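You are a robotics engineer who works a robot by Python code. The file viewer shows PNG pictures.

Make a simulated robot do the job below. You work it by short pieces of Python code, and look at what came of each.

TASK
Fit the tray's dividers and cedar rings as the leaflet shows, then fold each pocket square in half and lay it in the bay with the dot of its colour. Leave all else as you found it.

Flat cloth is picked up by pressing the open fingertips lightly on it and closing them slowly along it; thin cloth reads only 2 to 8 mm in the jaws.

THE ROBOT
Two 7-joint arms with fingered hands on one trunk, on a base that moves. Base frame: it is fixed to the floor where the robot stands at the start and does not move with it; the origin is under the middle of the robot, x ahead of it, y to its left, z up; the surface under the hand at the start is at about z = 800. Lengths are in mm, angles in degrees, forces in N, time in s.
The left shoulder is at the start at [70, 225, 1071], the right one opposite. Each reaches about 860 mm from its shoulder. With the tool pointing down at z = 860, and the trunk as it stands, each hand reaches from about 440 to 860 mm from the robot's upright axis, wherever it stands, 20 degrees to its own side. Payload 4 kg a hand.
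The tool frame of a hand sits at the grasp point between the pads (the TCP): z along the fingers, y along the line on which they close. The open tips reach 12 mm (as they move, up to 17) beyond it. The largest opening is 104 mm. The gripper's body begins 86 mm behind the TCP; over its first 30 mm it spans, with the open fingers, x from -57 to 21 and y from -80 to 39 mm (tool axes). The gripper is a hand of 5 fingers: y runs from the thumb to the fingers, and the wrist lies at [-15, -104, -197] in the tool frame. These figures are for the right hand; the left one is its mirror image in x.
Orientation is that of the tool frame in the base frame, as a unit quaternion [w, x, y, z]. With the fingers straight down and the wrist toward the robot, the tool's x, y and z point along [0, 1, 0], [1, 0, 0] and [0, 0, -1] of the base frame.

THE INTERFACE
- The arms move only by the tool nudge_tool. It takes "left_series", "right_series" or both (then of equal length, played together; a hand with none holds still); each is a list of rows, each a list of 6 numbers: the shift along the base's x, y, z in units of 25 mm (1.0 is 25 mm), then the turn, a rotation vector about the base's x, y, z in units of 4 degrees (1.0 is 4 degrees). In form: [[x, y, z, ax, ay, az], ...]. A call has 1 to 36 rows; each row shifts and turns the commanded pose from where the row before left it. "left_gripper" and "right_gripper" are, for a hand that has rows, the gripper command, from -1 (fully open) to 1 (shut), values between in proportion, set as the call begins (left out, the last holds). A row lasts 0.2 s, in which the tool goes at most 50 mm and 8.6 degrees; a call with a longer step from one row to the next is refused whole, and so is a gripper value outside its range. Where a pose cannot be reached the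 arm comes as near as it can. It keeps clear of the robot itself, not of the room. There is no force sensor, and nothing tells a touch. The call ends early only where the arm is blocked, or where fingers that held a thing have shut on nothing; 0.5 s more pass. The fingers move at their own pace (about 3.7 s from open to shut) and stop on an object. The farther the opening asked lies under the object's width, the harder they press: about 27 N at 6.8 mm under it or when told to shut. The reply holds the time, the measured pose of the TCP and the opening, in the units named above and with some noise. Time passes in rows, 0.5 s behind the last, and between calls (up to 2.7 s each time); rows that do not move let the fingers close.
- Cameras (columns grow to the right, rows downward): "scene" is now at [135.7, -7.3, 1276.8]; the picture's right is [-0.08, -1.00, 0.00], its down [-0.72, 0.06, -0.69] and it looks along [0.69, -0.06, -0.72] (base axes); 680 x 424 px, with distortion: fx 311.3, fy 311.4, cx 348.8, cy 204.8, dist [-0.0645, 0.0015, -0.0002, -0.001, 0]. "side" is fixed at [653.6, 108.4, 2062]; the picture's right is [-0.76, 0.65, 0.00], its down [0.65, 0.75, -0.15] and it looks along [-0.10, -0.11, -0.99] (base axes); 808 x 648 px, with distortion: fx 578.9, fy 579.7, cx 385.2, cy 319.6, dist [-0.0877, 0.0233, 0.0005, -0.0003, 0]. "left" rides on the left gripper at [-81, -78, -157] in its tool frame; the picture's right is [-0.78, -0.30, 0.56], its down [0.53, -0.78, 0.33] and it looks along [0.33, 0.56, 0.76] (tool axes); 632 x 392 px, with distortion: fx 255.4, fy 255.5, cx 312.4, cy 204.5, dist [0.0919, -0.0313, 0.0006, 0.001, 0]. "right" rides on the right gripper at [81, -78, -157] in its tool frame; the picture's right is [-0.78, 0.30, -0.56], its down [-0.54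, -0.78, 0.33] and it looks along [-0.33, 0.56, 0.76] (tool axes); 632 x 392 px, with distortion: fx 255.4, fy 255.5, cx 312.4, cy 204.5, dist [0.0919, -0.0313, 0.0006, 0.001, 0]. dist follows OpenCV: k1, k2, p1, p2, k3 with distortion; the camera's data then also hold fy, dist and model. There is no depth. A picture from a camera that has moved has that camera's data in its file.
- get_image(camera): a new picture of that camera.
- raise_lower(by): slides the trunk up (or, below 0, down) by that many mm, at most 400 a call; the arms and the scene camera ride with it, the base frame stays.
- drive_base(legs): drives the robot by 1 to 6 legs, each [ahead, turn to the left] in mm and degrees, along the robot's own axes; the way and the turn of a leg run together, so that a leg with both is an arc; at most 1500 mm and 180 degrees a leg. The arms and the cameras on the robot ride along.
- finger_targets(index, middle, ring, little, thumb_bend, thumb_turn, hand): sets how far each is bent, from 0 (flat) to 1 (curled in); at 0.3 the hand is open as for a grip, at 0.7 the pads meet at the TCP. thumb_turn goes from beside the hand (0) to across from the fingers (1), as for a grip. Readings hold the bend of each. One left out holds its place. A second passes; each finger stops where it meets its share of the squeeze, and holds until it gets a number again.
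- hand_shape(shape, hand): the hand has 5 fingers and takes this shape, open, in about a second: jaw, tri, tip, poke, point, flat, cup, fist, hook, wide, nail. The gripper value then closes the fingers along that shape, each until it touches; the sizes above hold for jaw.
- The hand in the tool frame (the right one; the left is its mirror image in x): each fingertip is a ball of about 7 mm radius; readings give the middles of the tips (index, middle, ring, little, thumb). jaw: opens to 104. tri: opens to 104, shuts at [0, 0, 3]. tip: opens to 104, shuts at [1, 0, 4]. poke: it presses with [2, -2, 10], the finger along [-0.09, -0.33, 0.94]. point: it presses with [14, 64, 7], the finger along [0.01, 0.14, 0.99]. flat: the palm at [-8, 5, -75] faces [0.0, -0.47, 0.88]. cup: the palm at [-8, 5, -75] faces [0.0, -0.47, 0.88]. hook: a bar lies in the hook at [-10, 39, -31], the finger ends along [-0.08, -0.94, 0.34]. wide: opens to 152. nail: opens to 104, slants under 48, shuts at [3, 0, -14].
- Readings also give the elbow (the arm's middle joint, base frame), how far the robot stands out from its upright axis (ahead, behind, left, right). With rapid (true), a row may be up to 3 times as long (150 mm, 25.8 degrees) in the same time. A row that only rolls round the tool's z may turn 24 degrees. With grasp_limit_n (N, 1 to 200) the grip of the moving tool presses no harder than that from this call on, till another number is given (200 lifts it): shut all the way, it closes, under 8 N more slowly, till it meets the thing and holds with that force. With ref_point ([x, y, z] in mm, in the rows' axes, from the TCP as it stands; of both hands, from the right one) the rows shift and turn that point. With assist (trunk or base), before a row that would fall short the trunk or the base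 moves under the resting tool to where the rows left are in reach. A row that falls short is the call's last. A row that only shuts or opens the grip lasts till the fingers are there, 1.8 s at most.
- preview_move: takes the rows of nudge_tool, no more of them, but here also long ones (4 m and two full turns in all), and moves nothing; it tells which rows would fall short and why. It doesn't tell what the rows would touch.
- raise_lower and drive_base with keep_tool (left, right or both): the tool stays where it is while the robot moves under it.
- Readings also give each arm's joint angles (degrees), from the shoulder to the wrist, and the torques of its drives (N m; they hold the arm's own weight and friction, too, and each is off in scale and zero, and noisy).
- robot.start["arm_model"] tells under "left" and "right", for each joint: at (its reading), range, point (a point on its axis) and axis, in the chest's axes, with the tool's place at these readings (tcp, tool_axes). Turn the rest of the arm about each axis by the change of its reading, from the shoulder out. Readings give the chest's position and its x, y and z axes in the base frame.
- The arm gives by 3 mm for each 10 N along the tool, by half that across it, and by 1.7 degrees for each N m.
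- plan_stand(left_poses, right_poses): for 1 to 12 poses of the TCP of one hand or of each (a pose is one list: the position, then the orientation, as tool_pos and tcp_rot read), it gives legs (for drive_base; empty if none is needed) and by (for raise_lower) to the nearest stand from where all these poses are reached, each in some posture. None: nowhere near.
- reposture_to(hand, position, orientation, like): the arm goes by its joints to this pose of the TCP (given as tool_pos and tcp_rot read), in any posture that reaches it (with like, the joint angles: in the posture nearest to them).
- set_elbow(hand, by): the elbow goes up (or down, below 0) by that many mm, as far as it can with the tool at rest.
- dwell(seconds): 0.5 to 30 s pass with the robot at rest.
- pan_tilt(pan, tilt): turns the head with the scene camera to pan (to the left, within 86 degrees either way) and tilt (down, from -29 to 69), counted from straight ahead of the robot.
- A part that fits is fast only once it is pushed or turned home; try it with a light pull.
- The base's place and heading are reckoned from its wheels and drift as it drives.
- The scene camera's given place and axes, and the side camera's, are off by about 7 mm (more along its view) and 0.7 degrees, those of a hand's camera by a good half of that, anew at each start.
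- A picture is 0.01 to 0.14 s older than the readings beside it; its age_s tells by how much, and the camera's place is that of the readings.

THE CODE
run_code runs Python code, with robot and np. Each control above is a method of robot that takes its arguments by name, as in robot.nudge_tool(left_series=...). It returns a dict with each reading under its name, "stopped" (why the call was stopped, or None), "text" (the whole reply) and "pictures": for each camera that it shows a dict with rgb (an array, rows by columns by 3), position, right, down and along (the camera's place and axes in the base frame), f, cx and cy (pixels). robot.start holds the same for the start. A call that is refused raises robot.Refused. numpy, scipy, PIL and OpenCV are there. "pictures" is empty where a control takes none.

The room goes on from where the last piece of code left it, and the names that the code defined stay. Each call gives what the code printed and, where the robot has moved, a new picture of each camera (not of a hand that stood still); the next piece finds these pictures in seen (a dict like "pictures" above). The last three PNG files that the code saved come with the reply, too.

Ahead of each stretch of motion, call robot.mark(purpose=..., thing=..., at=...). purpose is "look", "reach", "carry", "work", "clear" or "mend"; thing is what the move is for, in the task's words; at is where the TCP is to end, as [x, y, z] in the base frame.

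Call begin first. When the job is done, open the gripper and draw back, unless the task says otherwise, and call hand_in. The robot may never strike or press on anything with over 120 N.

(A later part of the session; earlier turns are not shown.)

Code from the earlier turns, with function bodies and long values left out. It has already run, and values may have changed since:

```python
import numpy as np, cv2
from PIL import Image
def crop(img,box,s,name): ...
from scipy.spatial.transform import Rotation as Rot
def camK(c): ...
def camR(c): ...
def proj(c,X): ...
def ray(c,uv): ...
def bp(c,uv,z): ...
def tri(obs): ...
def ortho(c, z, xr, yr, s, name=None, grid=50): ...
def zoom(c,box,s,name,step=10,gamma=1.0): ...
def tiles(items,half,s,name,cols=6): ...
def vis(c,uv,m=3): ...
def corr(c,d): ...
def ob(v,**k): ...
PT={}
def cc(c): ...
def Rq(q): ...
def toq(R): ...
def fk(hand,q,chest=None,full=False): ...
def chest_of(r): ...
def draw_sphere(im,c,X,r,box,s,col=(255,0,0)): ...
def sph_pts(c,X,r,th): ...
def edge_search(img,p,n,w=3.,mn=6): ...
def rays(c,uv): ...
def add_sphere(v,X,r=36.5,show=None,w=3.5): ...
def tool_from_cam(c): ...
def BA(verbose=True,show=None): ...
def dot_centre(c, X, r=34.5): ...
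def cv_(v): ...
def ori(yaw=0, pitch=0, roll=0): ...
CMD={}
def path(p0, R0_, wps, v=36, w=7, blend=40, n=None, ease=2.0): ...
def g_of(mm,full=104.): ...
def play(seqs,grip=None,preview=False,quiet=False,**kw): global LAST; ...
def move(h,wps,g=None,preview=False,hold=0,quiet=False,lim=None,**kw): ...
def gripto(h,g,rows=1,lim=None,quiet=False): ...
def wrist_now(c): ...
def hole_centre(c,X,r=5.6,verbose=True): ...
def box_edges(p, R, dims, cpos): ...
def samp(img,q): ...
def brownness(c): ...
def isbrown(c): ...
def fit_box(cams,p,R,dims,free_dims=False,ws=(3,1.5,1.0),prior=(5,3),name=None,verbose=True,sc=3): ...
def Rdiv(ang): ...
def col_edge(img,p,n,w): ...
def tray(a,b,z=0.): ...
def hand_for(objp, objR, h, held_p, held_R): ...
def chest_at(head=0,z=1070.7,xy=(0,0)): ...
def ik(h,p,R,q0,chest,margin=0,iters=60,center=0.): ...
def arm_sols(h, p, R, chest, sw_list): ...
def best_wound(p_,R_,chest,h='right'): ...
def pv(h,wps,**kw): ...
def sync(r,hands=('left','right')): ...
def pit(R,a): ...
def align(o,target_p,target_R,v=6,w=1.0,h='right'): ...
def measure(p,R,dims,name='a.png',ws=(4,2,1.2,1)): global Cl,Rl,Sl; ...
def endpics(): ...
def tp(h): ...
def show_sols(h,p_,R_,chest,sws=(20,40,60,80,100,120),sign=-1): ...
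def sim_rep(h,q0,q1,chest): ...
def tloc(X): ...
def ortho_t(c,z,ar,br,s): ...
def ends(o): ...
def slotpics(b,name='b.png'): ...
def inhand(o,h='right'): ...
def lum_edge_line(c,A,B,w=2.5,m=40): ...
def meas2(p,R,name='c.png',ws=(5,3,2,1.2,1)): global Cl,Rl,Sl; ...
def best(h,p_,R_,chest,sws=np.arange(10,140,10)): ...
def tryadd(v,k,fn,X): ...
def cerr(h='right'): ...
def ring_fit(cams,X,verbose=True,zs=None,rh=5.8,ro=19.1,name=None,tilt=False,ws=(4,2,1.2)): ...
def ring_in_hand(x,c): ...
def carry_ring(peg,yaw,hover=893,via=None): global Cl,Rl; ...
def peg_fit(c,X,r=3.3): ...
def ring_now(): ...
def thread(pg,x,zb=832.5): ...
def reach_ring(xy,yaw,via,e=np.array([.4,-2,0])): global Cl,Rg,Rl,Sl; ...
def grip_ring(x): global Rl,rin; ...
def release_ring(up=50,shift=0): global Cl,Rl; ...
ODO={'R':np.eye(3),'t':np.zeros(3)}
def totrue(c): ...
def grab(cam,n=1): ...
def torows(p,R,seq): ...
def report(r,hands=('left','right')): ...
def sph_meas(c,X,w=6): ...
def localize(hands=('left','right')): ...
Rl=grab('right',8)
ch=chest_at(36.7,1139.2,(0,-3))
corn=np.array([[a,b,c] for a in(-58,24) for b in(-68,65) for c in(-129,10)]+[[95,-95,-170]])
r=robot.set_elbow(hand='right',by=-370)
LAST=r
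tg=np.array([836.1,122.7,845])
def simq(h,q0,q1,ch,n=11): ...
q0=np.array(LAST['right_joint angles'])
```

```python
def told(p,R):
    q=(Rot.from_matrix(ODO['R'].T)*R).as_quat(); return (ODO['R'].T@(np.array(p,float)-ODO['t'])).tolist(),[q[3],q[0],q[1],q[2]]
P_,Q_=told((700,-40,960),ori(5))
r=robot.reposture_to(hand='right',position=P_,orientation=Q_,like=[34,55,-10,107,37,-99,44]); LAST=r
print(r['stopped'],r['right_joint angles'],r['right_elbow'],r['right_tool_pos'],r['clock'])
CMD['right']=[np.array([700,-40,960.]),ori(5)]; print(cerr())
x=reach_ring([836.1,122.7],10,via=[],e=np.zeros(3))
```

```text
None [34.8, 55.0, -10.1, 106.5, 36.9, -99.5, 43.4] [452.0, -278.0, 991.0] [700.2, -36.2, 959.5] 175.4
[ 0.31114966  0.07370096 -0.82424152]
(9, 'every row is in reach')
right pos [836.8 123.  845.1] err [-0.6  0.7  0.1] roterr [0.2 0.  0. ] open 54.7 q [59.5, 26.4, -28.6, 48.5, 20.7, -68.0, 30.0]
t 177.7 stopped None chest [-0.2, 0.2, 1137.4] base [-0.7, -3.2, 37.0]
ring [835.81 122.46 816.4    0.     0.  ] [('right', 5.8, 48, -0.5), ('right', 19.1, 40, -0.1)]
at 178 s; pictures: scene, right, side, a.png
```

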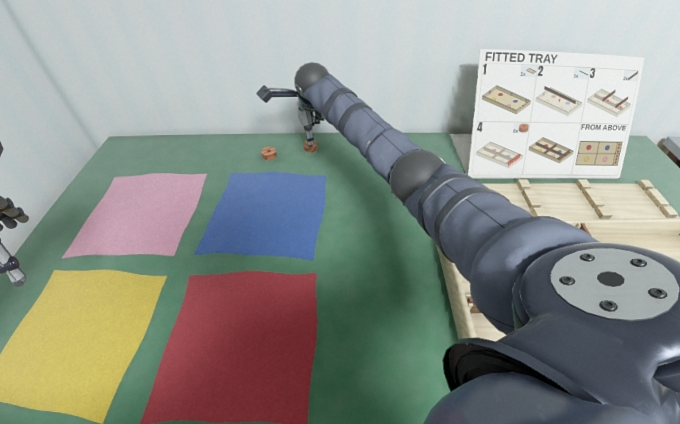

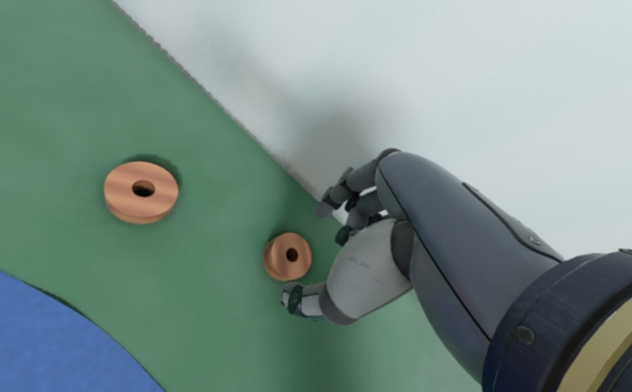

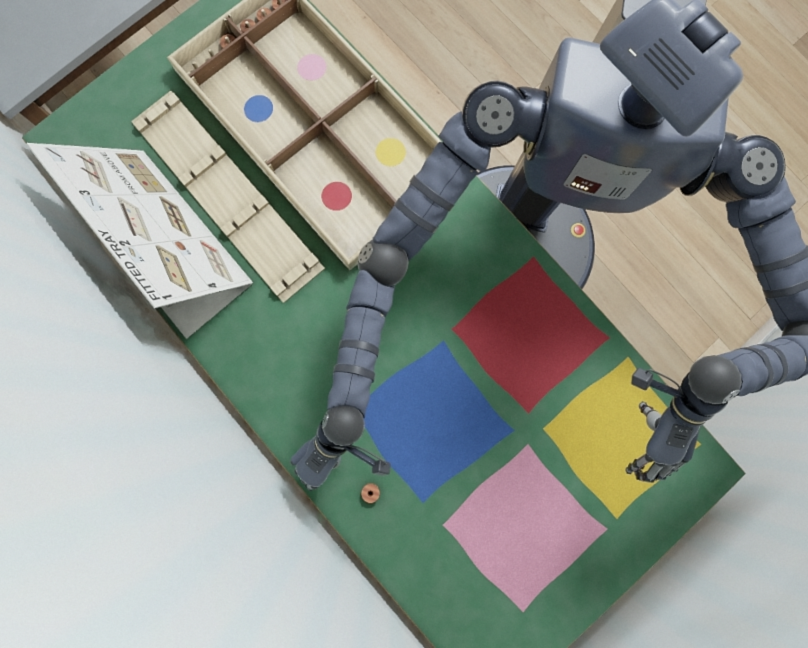

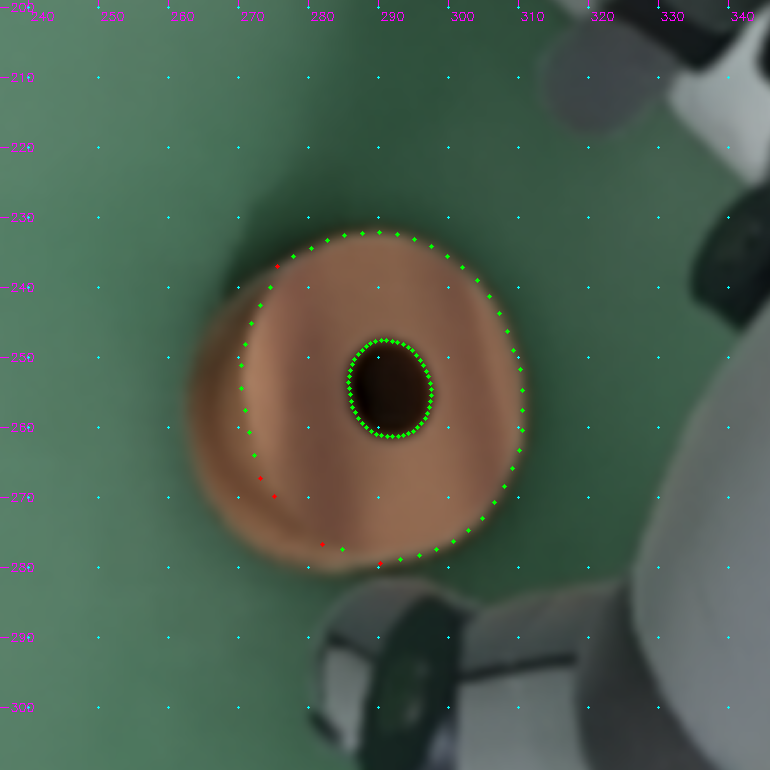

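```python
grip_ring(x)
p0=CMD['right'][0]
for via in ([((700,-150,925),-8),((540,-560,925),-30)],[((640,-200,910),-10),((480,-560,910),-30)],[((720,-150,905),-20),((620,-400,905),-40),((520,-640,905),-45)]):
  for yaw in (-45,-35):
    out=[(np.r_[p0[:2],895],ori(10))]+[(np.array(v_,float),ori(y_)) for v_,y_ in via]+[(np.array([430,-780,897.]),ori(yaw)),(np.array([430,-780,848.]),None),(np.array([430,-780,900.]),None)]
    back=[(np.array(v_,float),ori(y_)) for v_,y_ in via[::-1]]+[(np.array([805,233,885.]),ori(22)),(np.array([805,233,815.]),None)]
    print(via,yaw,pv('right',out[:-1],v=42,w=8)[1][:60],'|',pv('right',out+back,v=42,w=8))
```

```text
right pos [837.1 120.9 815.1] err [-0.4 -0.4 -0.5] roterr [ 0.2  0.  -0. ] open 32.4 q [57.7, 25.6, -28.6, 46.0, 20.0, -64.1, 30.3]
t 180.8 stopped None chest [-0.1, -0.1, 1137.4] base [-0.7, -3.2, 37.0]
ring [835.22 122.31 816.4    0.     0.  ] [('right', 5.8, 48, -0.2), ('right', 19.1, 36, -0.1)]
in hand [ 1.96 -1.71 -1.7 ]
[((700, -150, 925), -8), ((540, -560, 925), -30)] -45 every row is in reach | (36, 'every row is in reach')
[((700, -150, 925), -8), ((540, -560, 925), -30)] -35 every row is in reach | (36, 'every row is in reach')
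[((640, -200, 910), -10), ((480, -560, 910), -30)] -45 every row is in reach | (36, 'every row is in reach')
[((640, -200, 910), -10), ((480, -560, 910), -30)] -35 every row is in reach | (36, 'every row is in reach')
[((720, -150, 905), -20), ((620, -400, 905), -40), ((520, -640, 905), -45)] -45 every row is in reach | (36, 'every row is in reach')
[((720, -150, 905), -20), ((620, -400, 905), -40), ((520, -640, 905), -45)] -35 every row is in reach | (36, 'every row is in reach')
at 181 s; pictures: scene, right, side
```

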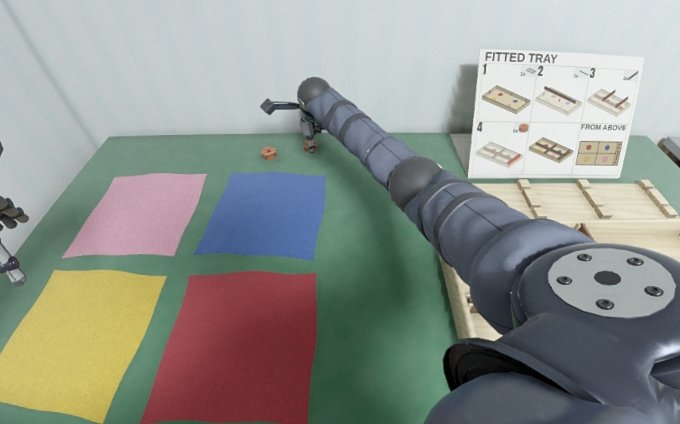

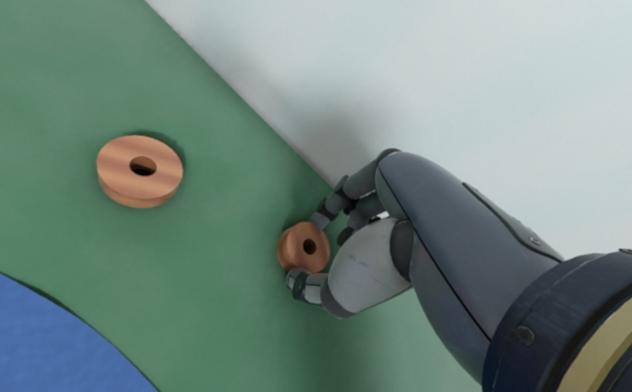

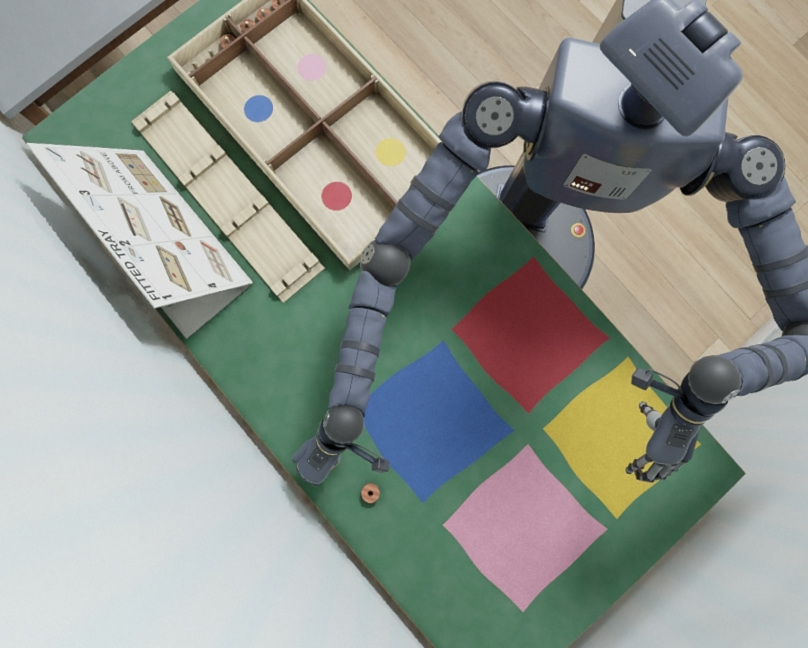

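```python
x=carry_ring(PT['pt1'],-42,hover=897,via=[((690,-170,915),.35),((530,-560,915),.78)])
pg=peg_fit(Rl,PT['pt1']); x2=ring_now(); print(pg,x2)
```

```text
(30, 'every row is in reach')
right pos [ 429.6 -781.1  896.4] err [-0.8 -0.2 -0.6] roterr [0.2 0.1 0.2] open 32.2 q [-52.6, 49.9, 116.6, 45.7, 45.0, -71.8, -21.7]
t 187.0 stopped None chest [0.1, -0.3, 1138.1] base [-0.7, -3.2, 37.0]
ring [ 429.77 -779.75  896.02   -0.15   -0.72] [('right', 5.8, 41, -0.0), ('right', 19.1, 28, -0.1)]
in hand [ 0.81 -0.76 -0.  ]
peg expected at [275.5 258.8]
peg [ 430.1 -779.7  838.7] 14 [275.2 258.6]
ring [ 429.71 -779.07  897.01    0.     -0.  ] [('right', 5.8, 41, -0.2), ('right', 19.1, 30, -0.6)]
[ 430.12608189 -779.74695858  838.67405322] [ 429.70635105 -779.06696579  897.01237758    0.00025831   -0.00010092]
at 187 s; pictures: scene, right, side, a.png
```

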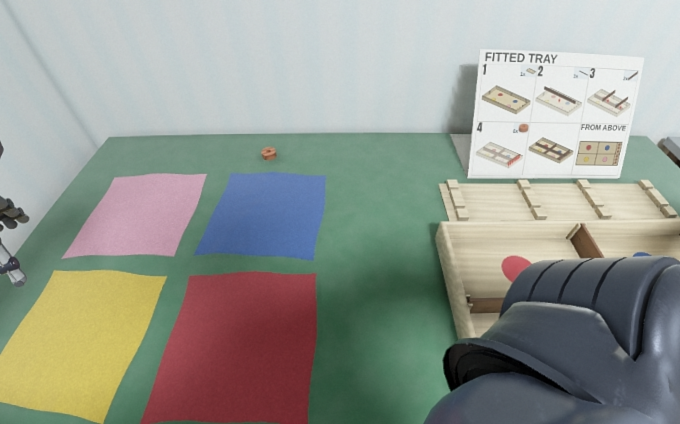

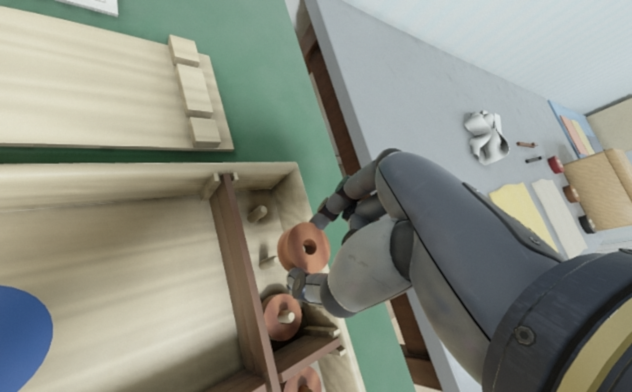

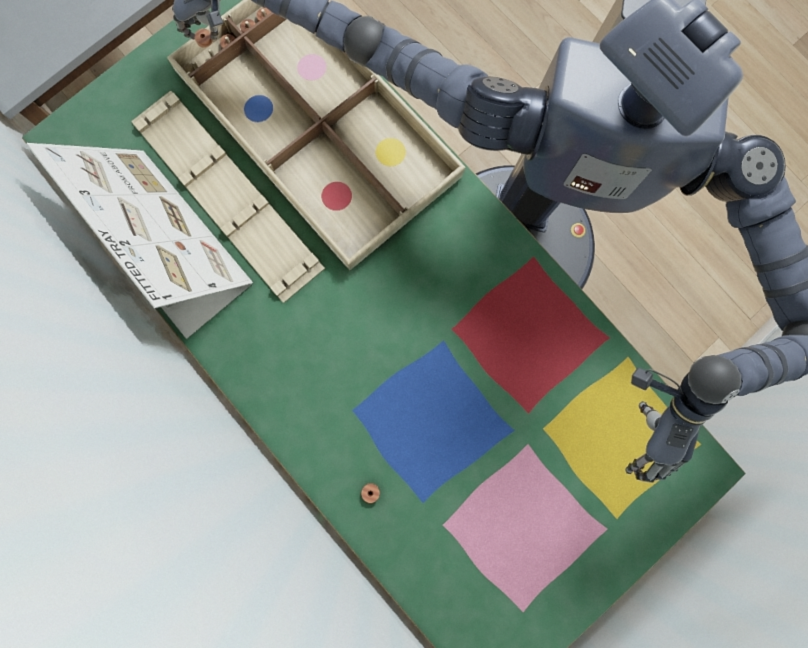

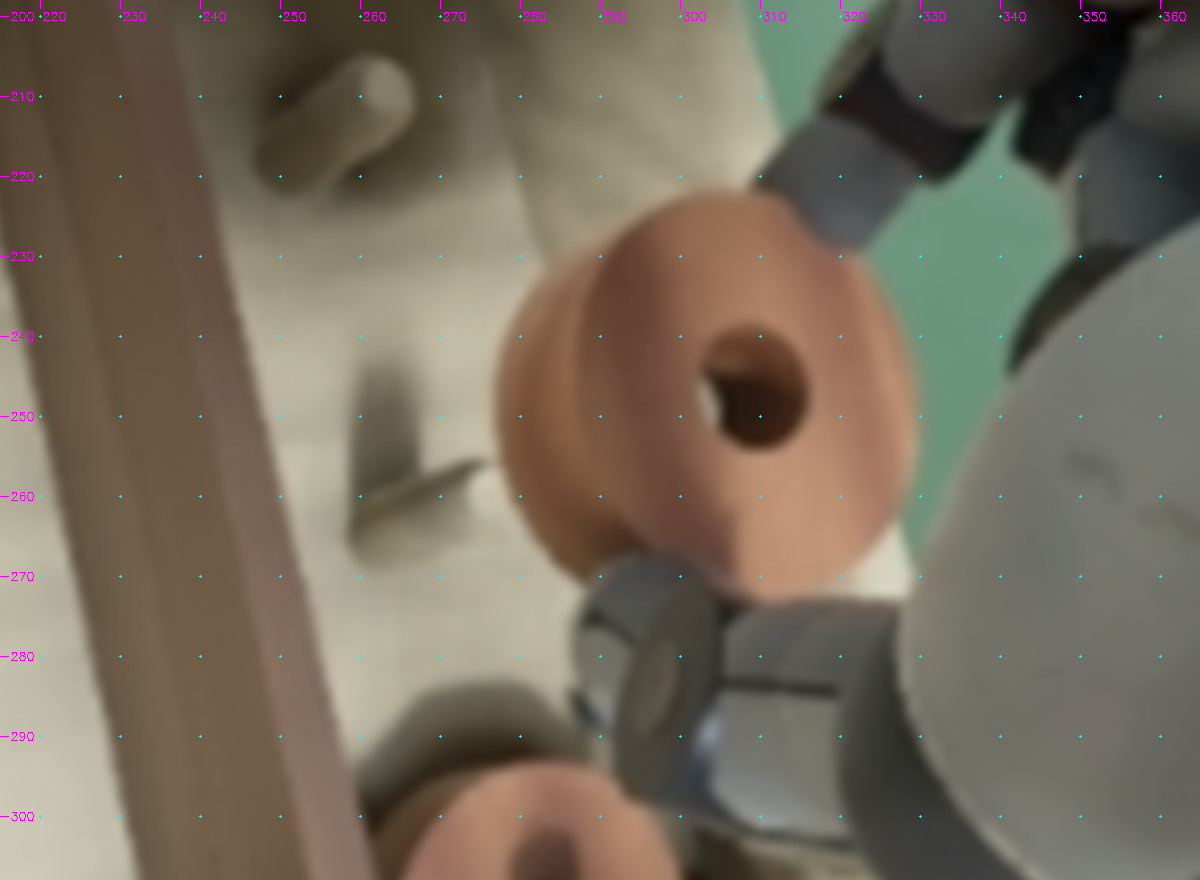

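```python
pg=np.array([429.9,-780.0,838.7]); x=(x[:3]+x2[:3])/2
thread(pg,x,zb=832.5)
Rl=grab('right',8); zoom(Rl,(240,190,390,310),7,'a.png')
```

```text
offset [ 0.16 -0.59  0.  ]
right pos [ 429.6 -781.9  848.8] err [-1.  -0.4 -0.4] roterr [0.1 0.  0.2] open 32.2 q [-48.0, 48.7, 112.7, 42.4, 44.6, -66.4, -24.4]
t 188.9 stopped None chest [-0.1, -0.4, 1138.1] base [-0.7, -3.2, 37.0]
deflection [-0.14 -0.24  0.15]
at 189 s; pictures: scene, right, side, a.png
```

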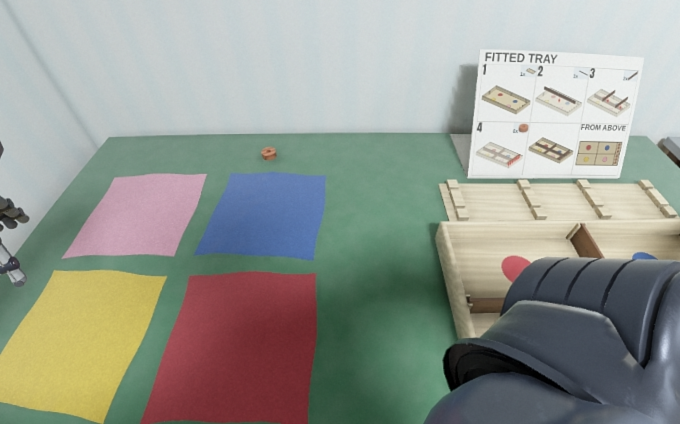

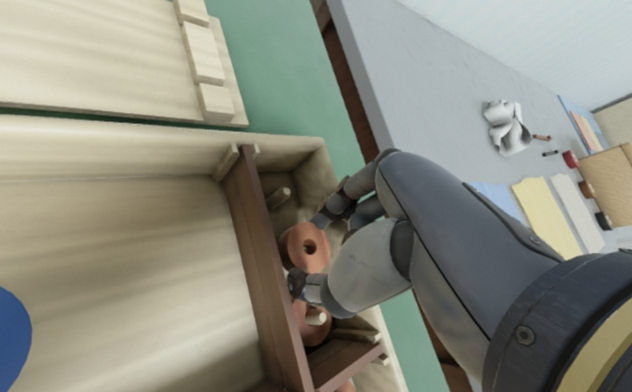

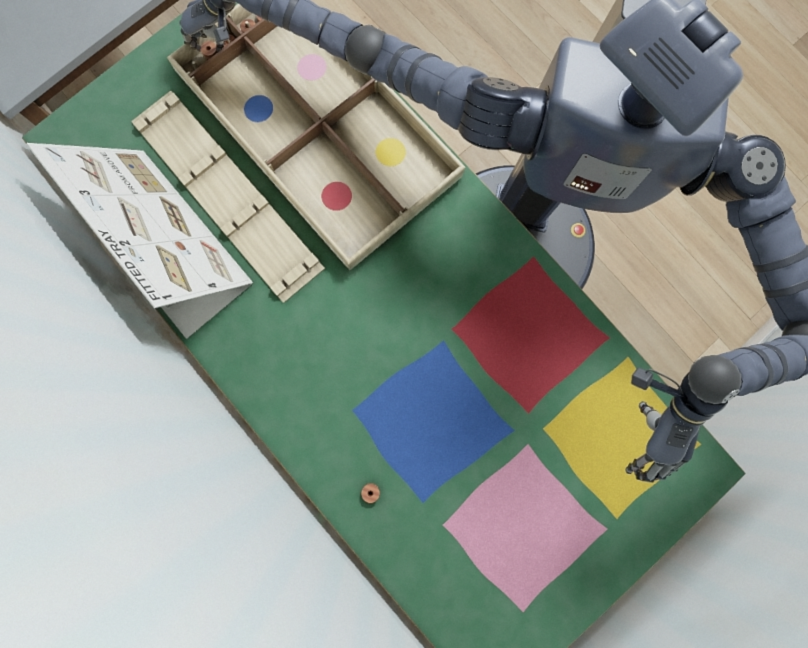

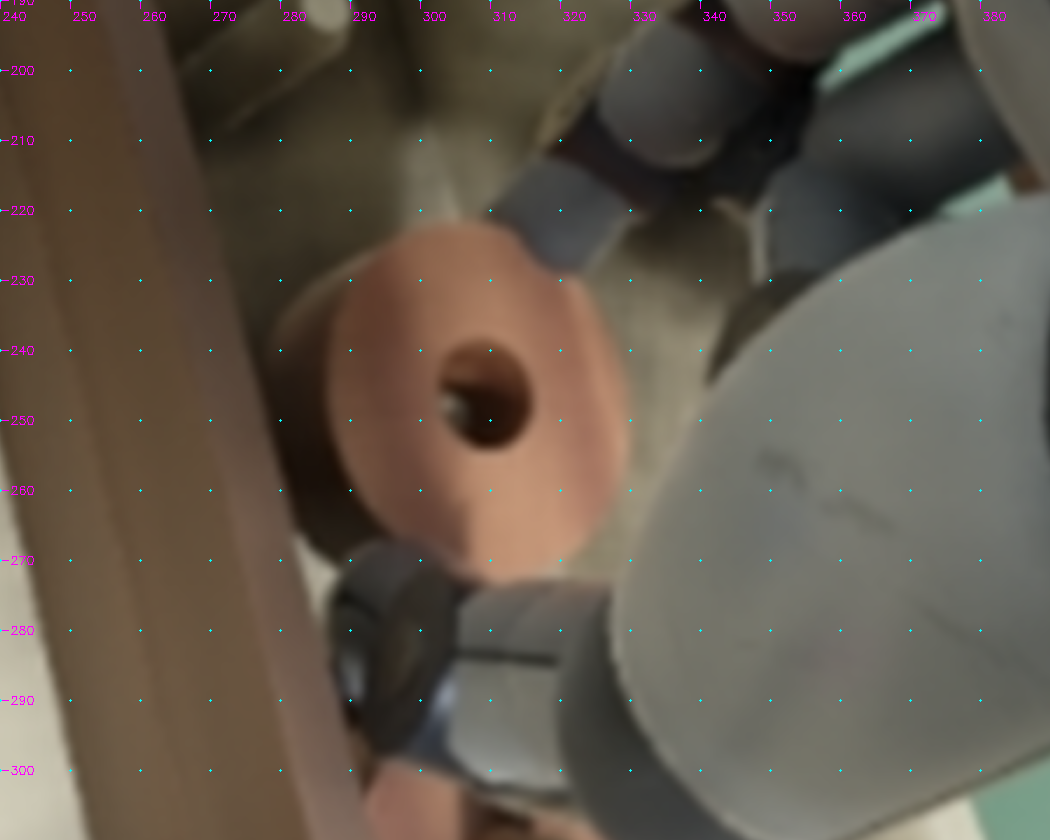

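```python
release_ring(shift=1.5)
xx=ring_fit([cc(Rl)],np.r_[pg[:2],824.4],zs=3,tilt=True,name='b.png'); Rl5=Rl
S=grab('side',6);C=grab('scene',6); x6=ring_fit([cc(S),cc(C)],PT['r6'])
if abs(xx[2]-824.5)<2.5:
    x=reach_ring([804.8,232.7],22,via=[((530,-560,915),.2),((690,-170,915),.55)],e=np.array([-.5,.2,0]))
```

```text
right pos [ 431.3 -782.6  898.5] err [-0.4 -0.  -0.7] roterr [0.1 0.  0.2] open 43.5 q [-53.2, 50.3, 116.6, 45.0, 45.3, -71.4, -21.6]
t 191.6 stopped None chest [-0.1, -0.4, 1138.1] base [-0.7, -3.2, 37.0]
ring [ 428.69 -780.66  825.3     0.81    0.66] [('right', 5.8, 13, 0.1), ('right', 19.1, 38, 0.0)]
ring [805.38 233.29 816.65   0.    -0.  ] [('side', 5.8, 37, -1.2), ('side', 19.1, 44, 0.3), ('scene', 5.8, 48, -0.8), ('scene', 19.1, 44, 0.1)]
(29, 'every row is in reach')
right pos [805.8 232.2 844.6] err [-0.8 -0.2 -0.4] roterr [-0.1  0.1 -0.2] open 54.1 q [66.7, 15.2, -33.5, 35.9, 22.8, -61.7, 23.2]
t 197.7 stopped None chest [-0.3, 0.2, 1137.3] base [-0.7, -3.2, 37.0]
ring [804.87 232.47 816.4    0.     0.  ] [('right', 5.8, 48, -0.5), ('right', 19.1, 43, -0.3)]
at 198 s; pictures: scene, right, side, b.png, a.png
```

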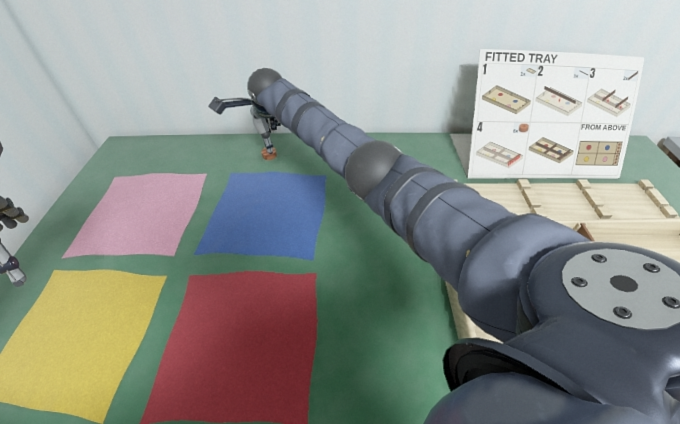

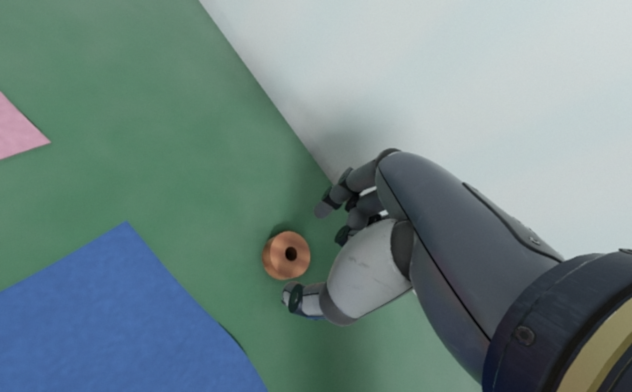

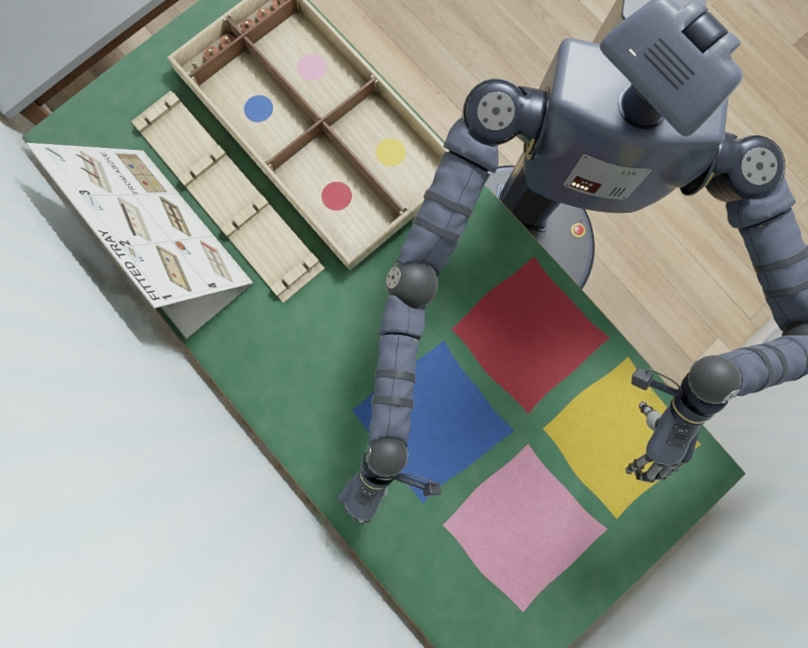

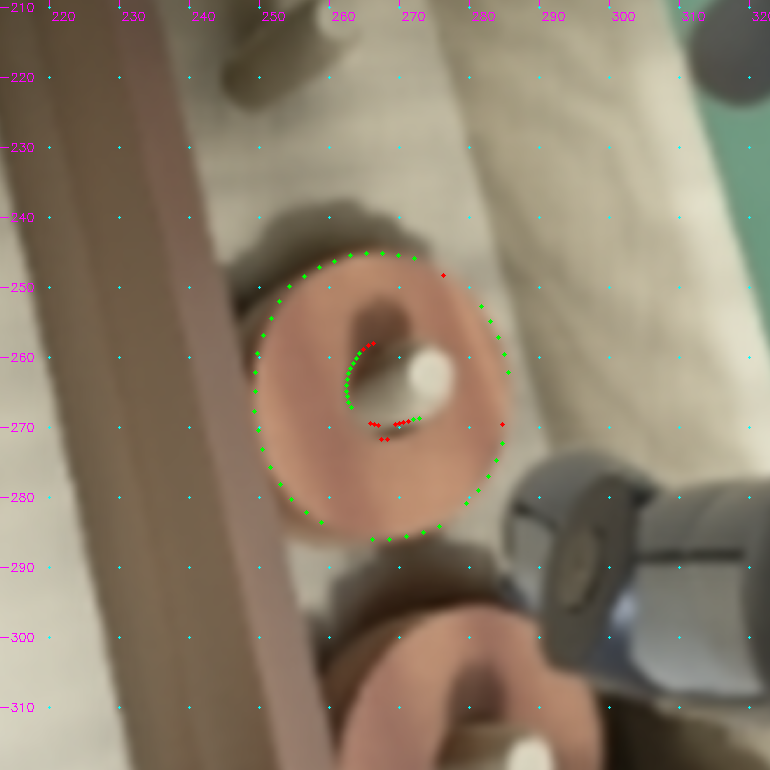

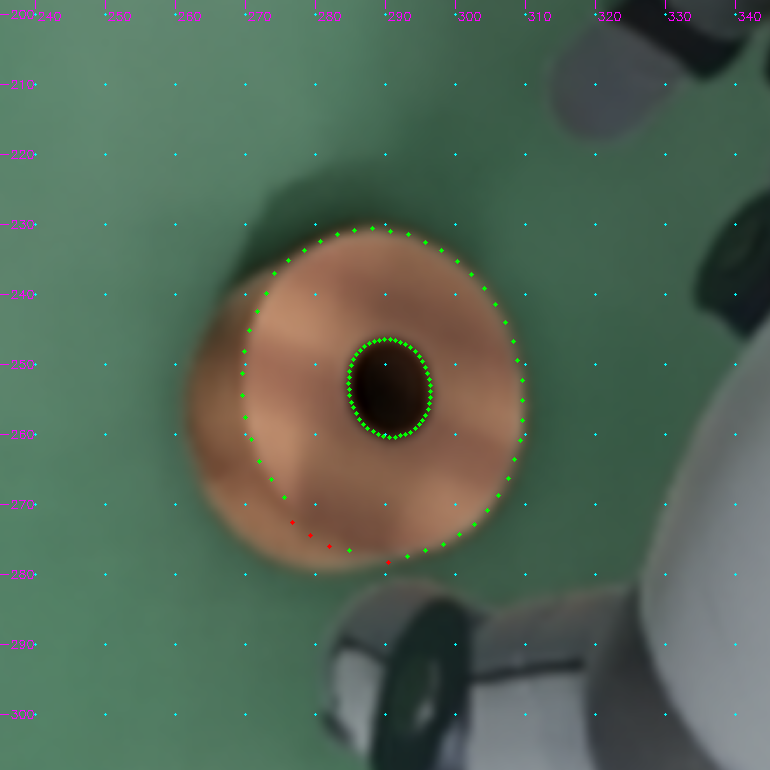

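```python
grip_ring(x)
assert 28<LAST['right_opening']<36
x=carry_ring(PT['pt0'],-45,hover=897,via=[((690,-170,915),.45),((550,-560,915),.82)])
pg=peg_fit(Rl,PT['pt0']); x2=ring_now(); print(pg,x2)
```

```text
right pos [806.  232.  815.3] err [-0.5 -0.8 -0.8] roterr [-0.1  0.1 -0.2] open 32.7 q [65.6, 14.0, -33.5, 32.0, 22.3, -57.2, 23.0]
t 201.1 stopped None chest [-0.2, -0.0, 1137.2] base [-0.7, -3.2, 37.0]
ring [805.06 232.51 816.4    0.     0.  ] [('right', 5.8, 48, 0.1), ('right', 19.1, 33, -0.5)]
in hand [ 1.14 -0.92 -1.36]
(31, 'every row is in reach')
right pos [ 478.7 -779.9  896.8] err [-0.5 -0.2 -0.2] roterr [-0.  -0.3 -0.1] open 32.4 q [-50.3, 55.9, 113.4, 40.6, 40.7, -68.2, -15.7]
t 207.6 stopped None chest [-0.1, -0.3, 1137.3] base [-0.7, -3.2, 37.0]
ring [ 479.53 -779.53  895.54    0.29    0.36] [('right', 5.8, 43, 0.3), ('right', 19.1, 29, -0.2)]
in hand [0.46 0.43 0.89]
peg expected at [276.5 259.3]
peg [ 477.2 -780.7  838.7] 13 [277.7 260.6]
ring [ 479.42 -778.14  897.42    0.     -0.  ] [('right', 5.8, 43, -0.1), ('right', 19.1, 22, -1.3)]
[ 477.21297093 -780.6754915   838.66431519] [ 479.4245466  -778.14273033  897.41757051    0.00067919   -0.00015443]
at 208 s; pictures: scene, right, side, a.png
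```

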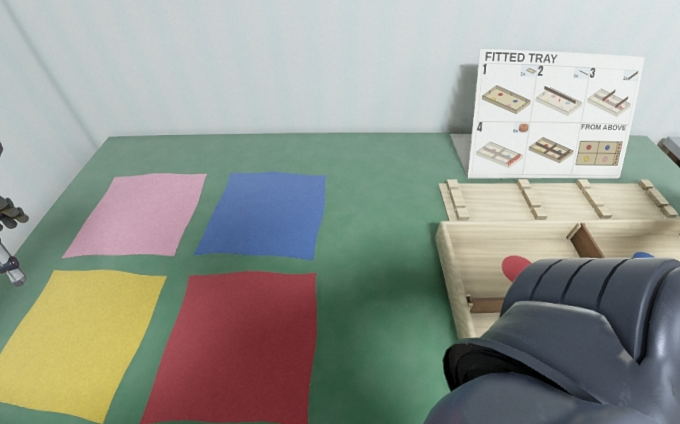

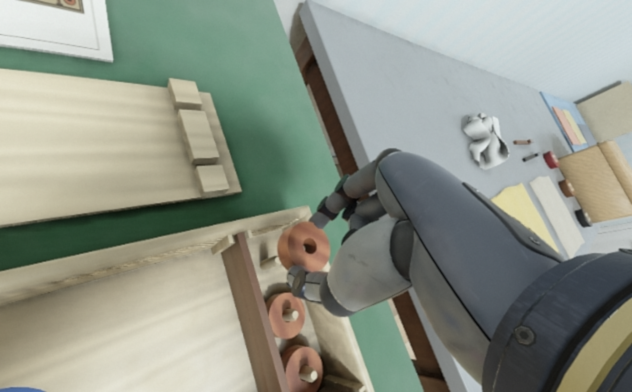

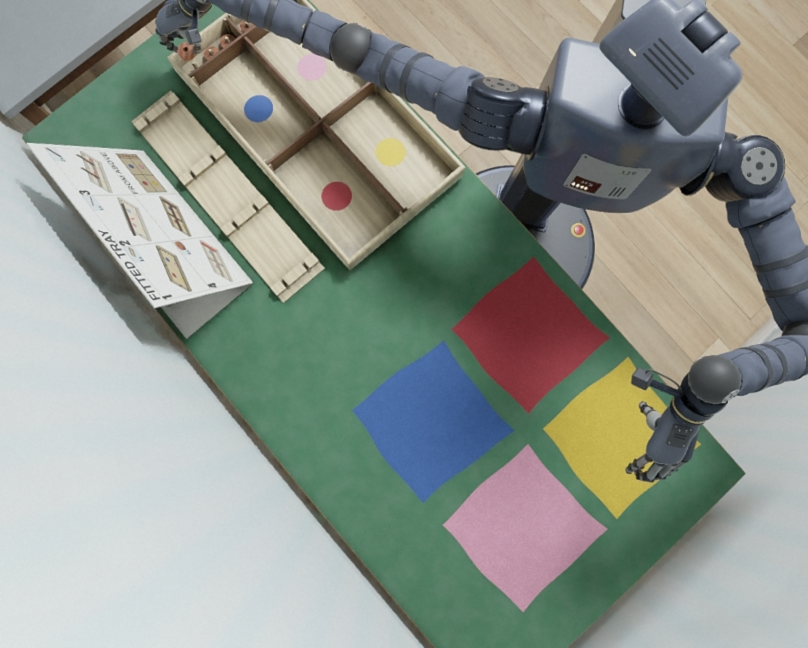

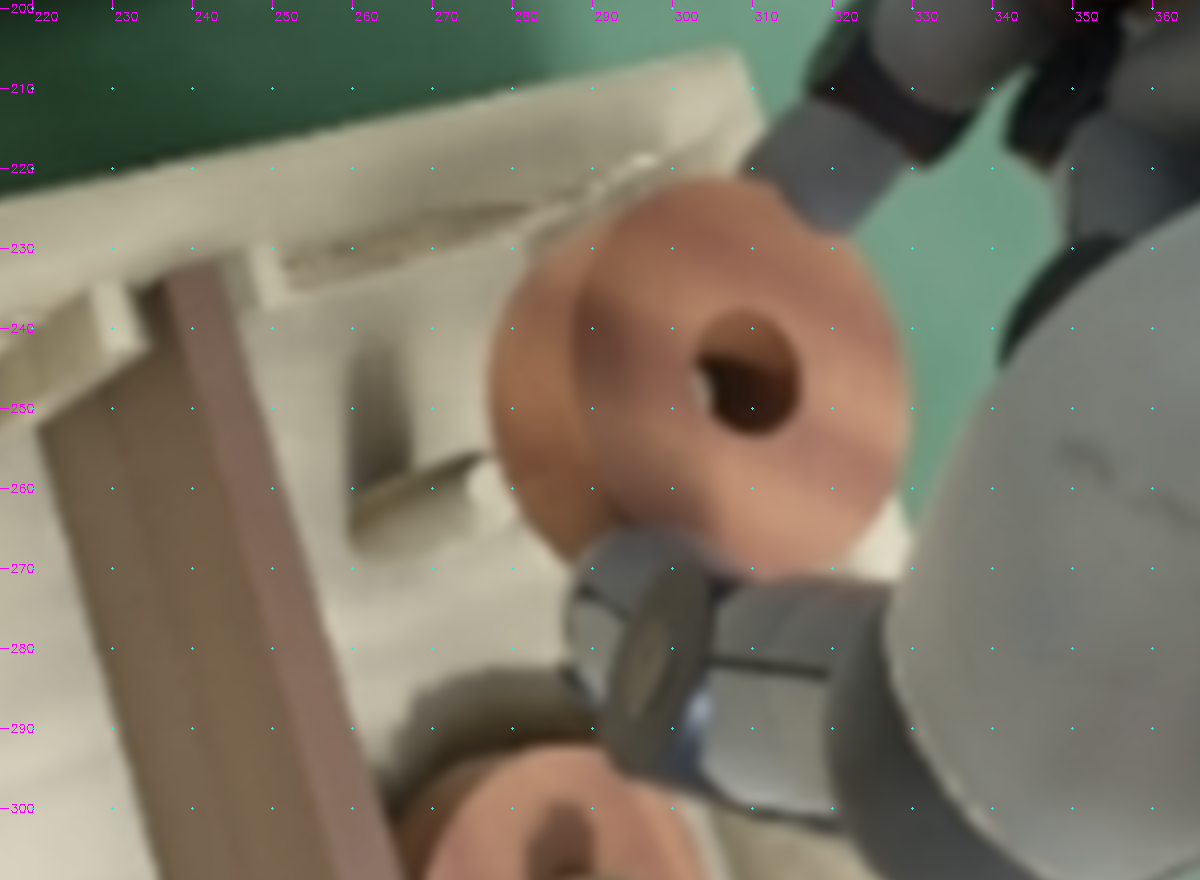

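```python
Rl=grab('right',12)
for k in ('pt2','pt1','pt0'): peg_fit(Rl,PT[k])
print(bp(cc(Rl),np.array([277.8,259.9]),838.7))
for k in ('pt1','pt0'): peg_fit(Rl5,PT[k])
im=zoom(Rl,(262,246,292,276),25); Image.fromarray(im).save('a.png')
```

```text
peg [ 379.  -780.1  838.7] 23 [313.6 375.3]
peg [ 428.4 -780.5  838.7] 21 [294.8 314.5]
peg [ 477.2 -780.7  838.7] 13 [277.7 260.6]
[ 477.7864123  -780.96598201  838.7       ]
peg [ 428.6 -780.8  838.7] 20 [274.6 262.6]
peg [ 477.5 -781.3  838.7] 14 [261.5 212.3]
at 208 s; pictures: a.png
```

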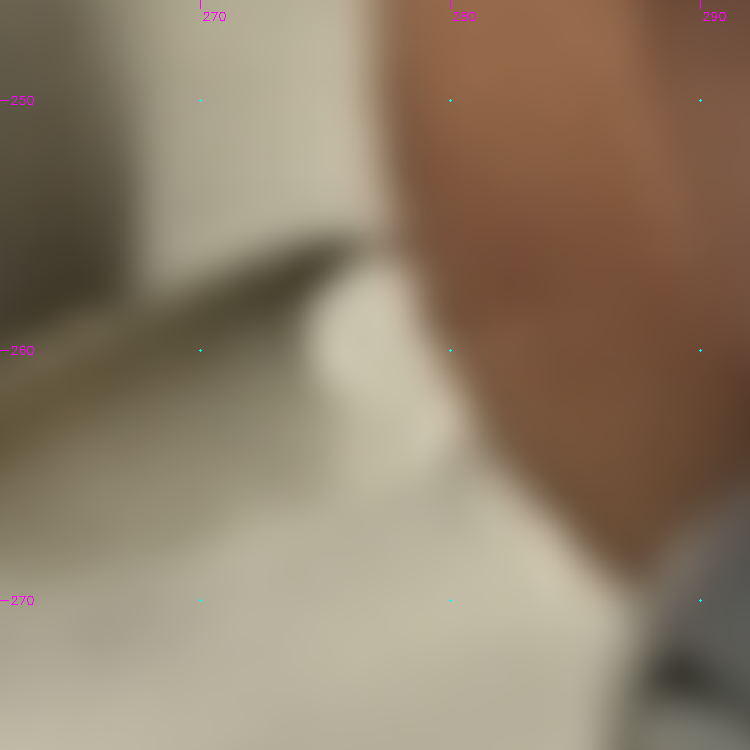

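```python
pg=np.array([477.75,-780.9,838.7]); x=(x[:3]+x2[:3])/2
thread(pg,x,zb=833)
Rl=grab('right',8); zoom(Rl,(240,190,390,310),7,'a.png')
```

```text
offset [-1.73 -2.06  0.  ]
right pos [ 476.6 -782.3  848.6] err [-0.8 -0.6 -1.1] roterr [ 0.  -0.1 -0.1] open 32.4 q [-45.7, 55.0, 109.5, 36.2, 40.7, -62.3, -18.7]
t 209.6 stopped None chest [-0.1, -0.3, 1137.3] base [-0.7, -3.2, 37.0]
deflection [-0.3  -0.37 -1.02]
at 210 s; pictures: scene, right, side, a.png
```

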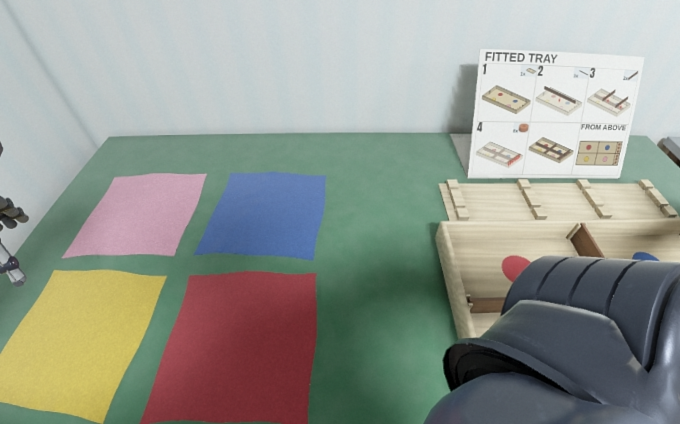

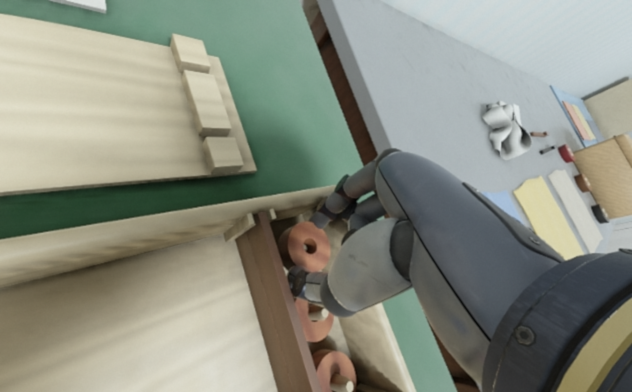

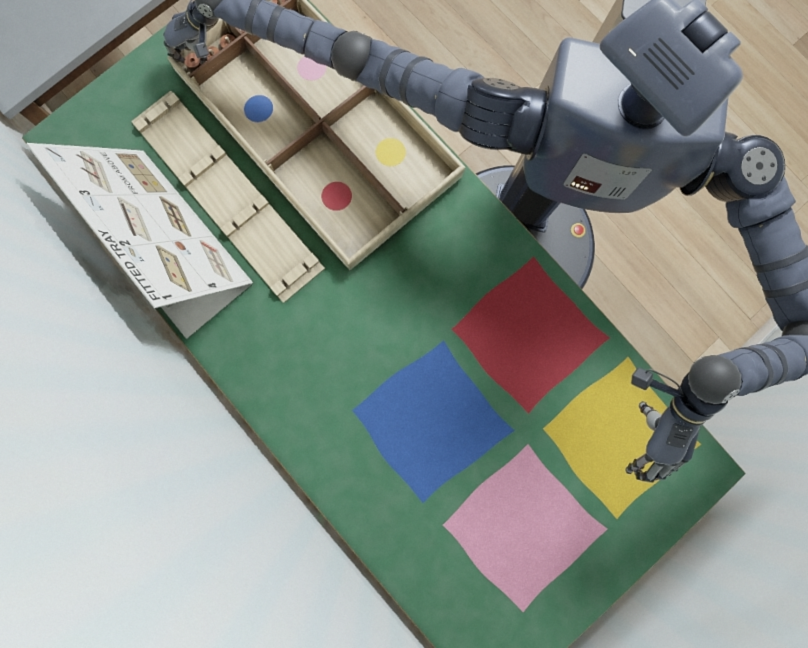

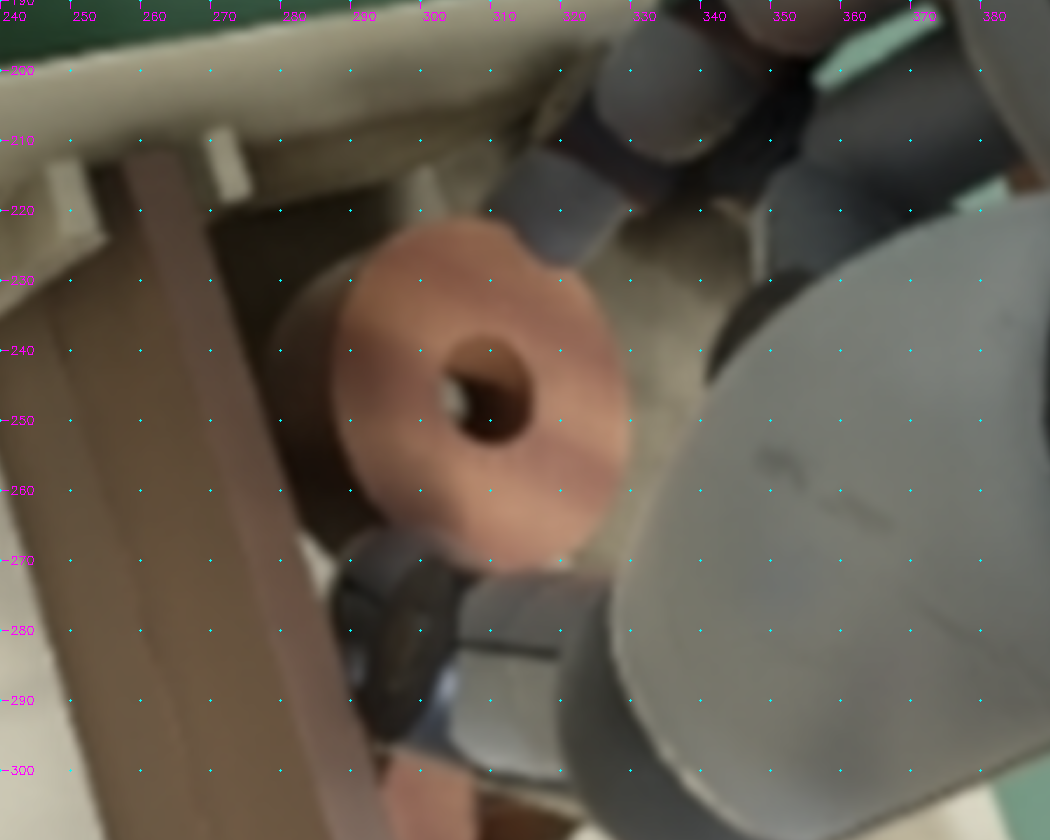

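```python
release_ring(shift=0.5)
for k in ('pt0','pt1','pt2'): ring_fit([cc(Rl)],np.r_[PT[k][:2]-[1,.7],824.4],zs=3,tilt=True)
zoom(Rl,(200,190,400,392),5,'a.png')
S=grab('side',8); C=grab('scene',8); Lc=grab('left',6)
Image.fromarray(Lc['rgb'].astype(np.uint8)).save('b.png')
```

```text
right pos [ 477.4 -782.7  899.1] err [-0.4 -0.6 -0.6] roterr [-0.  -0.3 -0.1] open 44.4 q [-51.3, 56.5, 114.1, 39.4, 41.1, -67.9, -16.2]
t 212.4 stopped None chest [-0.2, -0.3, 1137.3] base [-0.7, -3.2, 37.0]
ring [ 477.71 -779.85  824.3     0.95    1.37] [('right', 5.8, 12, -0.5), ('right', 19.1, 32, -0.0)]
ring [ 428.53 -780.7   824.89    3.28    1.7 ] [('right', 5.8, 7, -2.0), ('right', 19.1, 33, 0.1)]
ring [ 377.96 -782.65  819.91   -1.32    2.79] [('right', 5.8, 23, 1.0), ('right', 19.1, 35, -0.3)]
at 212 s; pictures: scene, right, side, a.png, b.png
```

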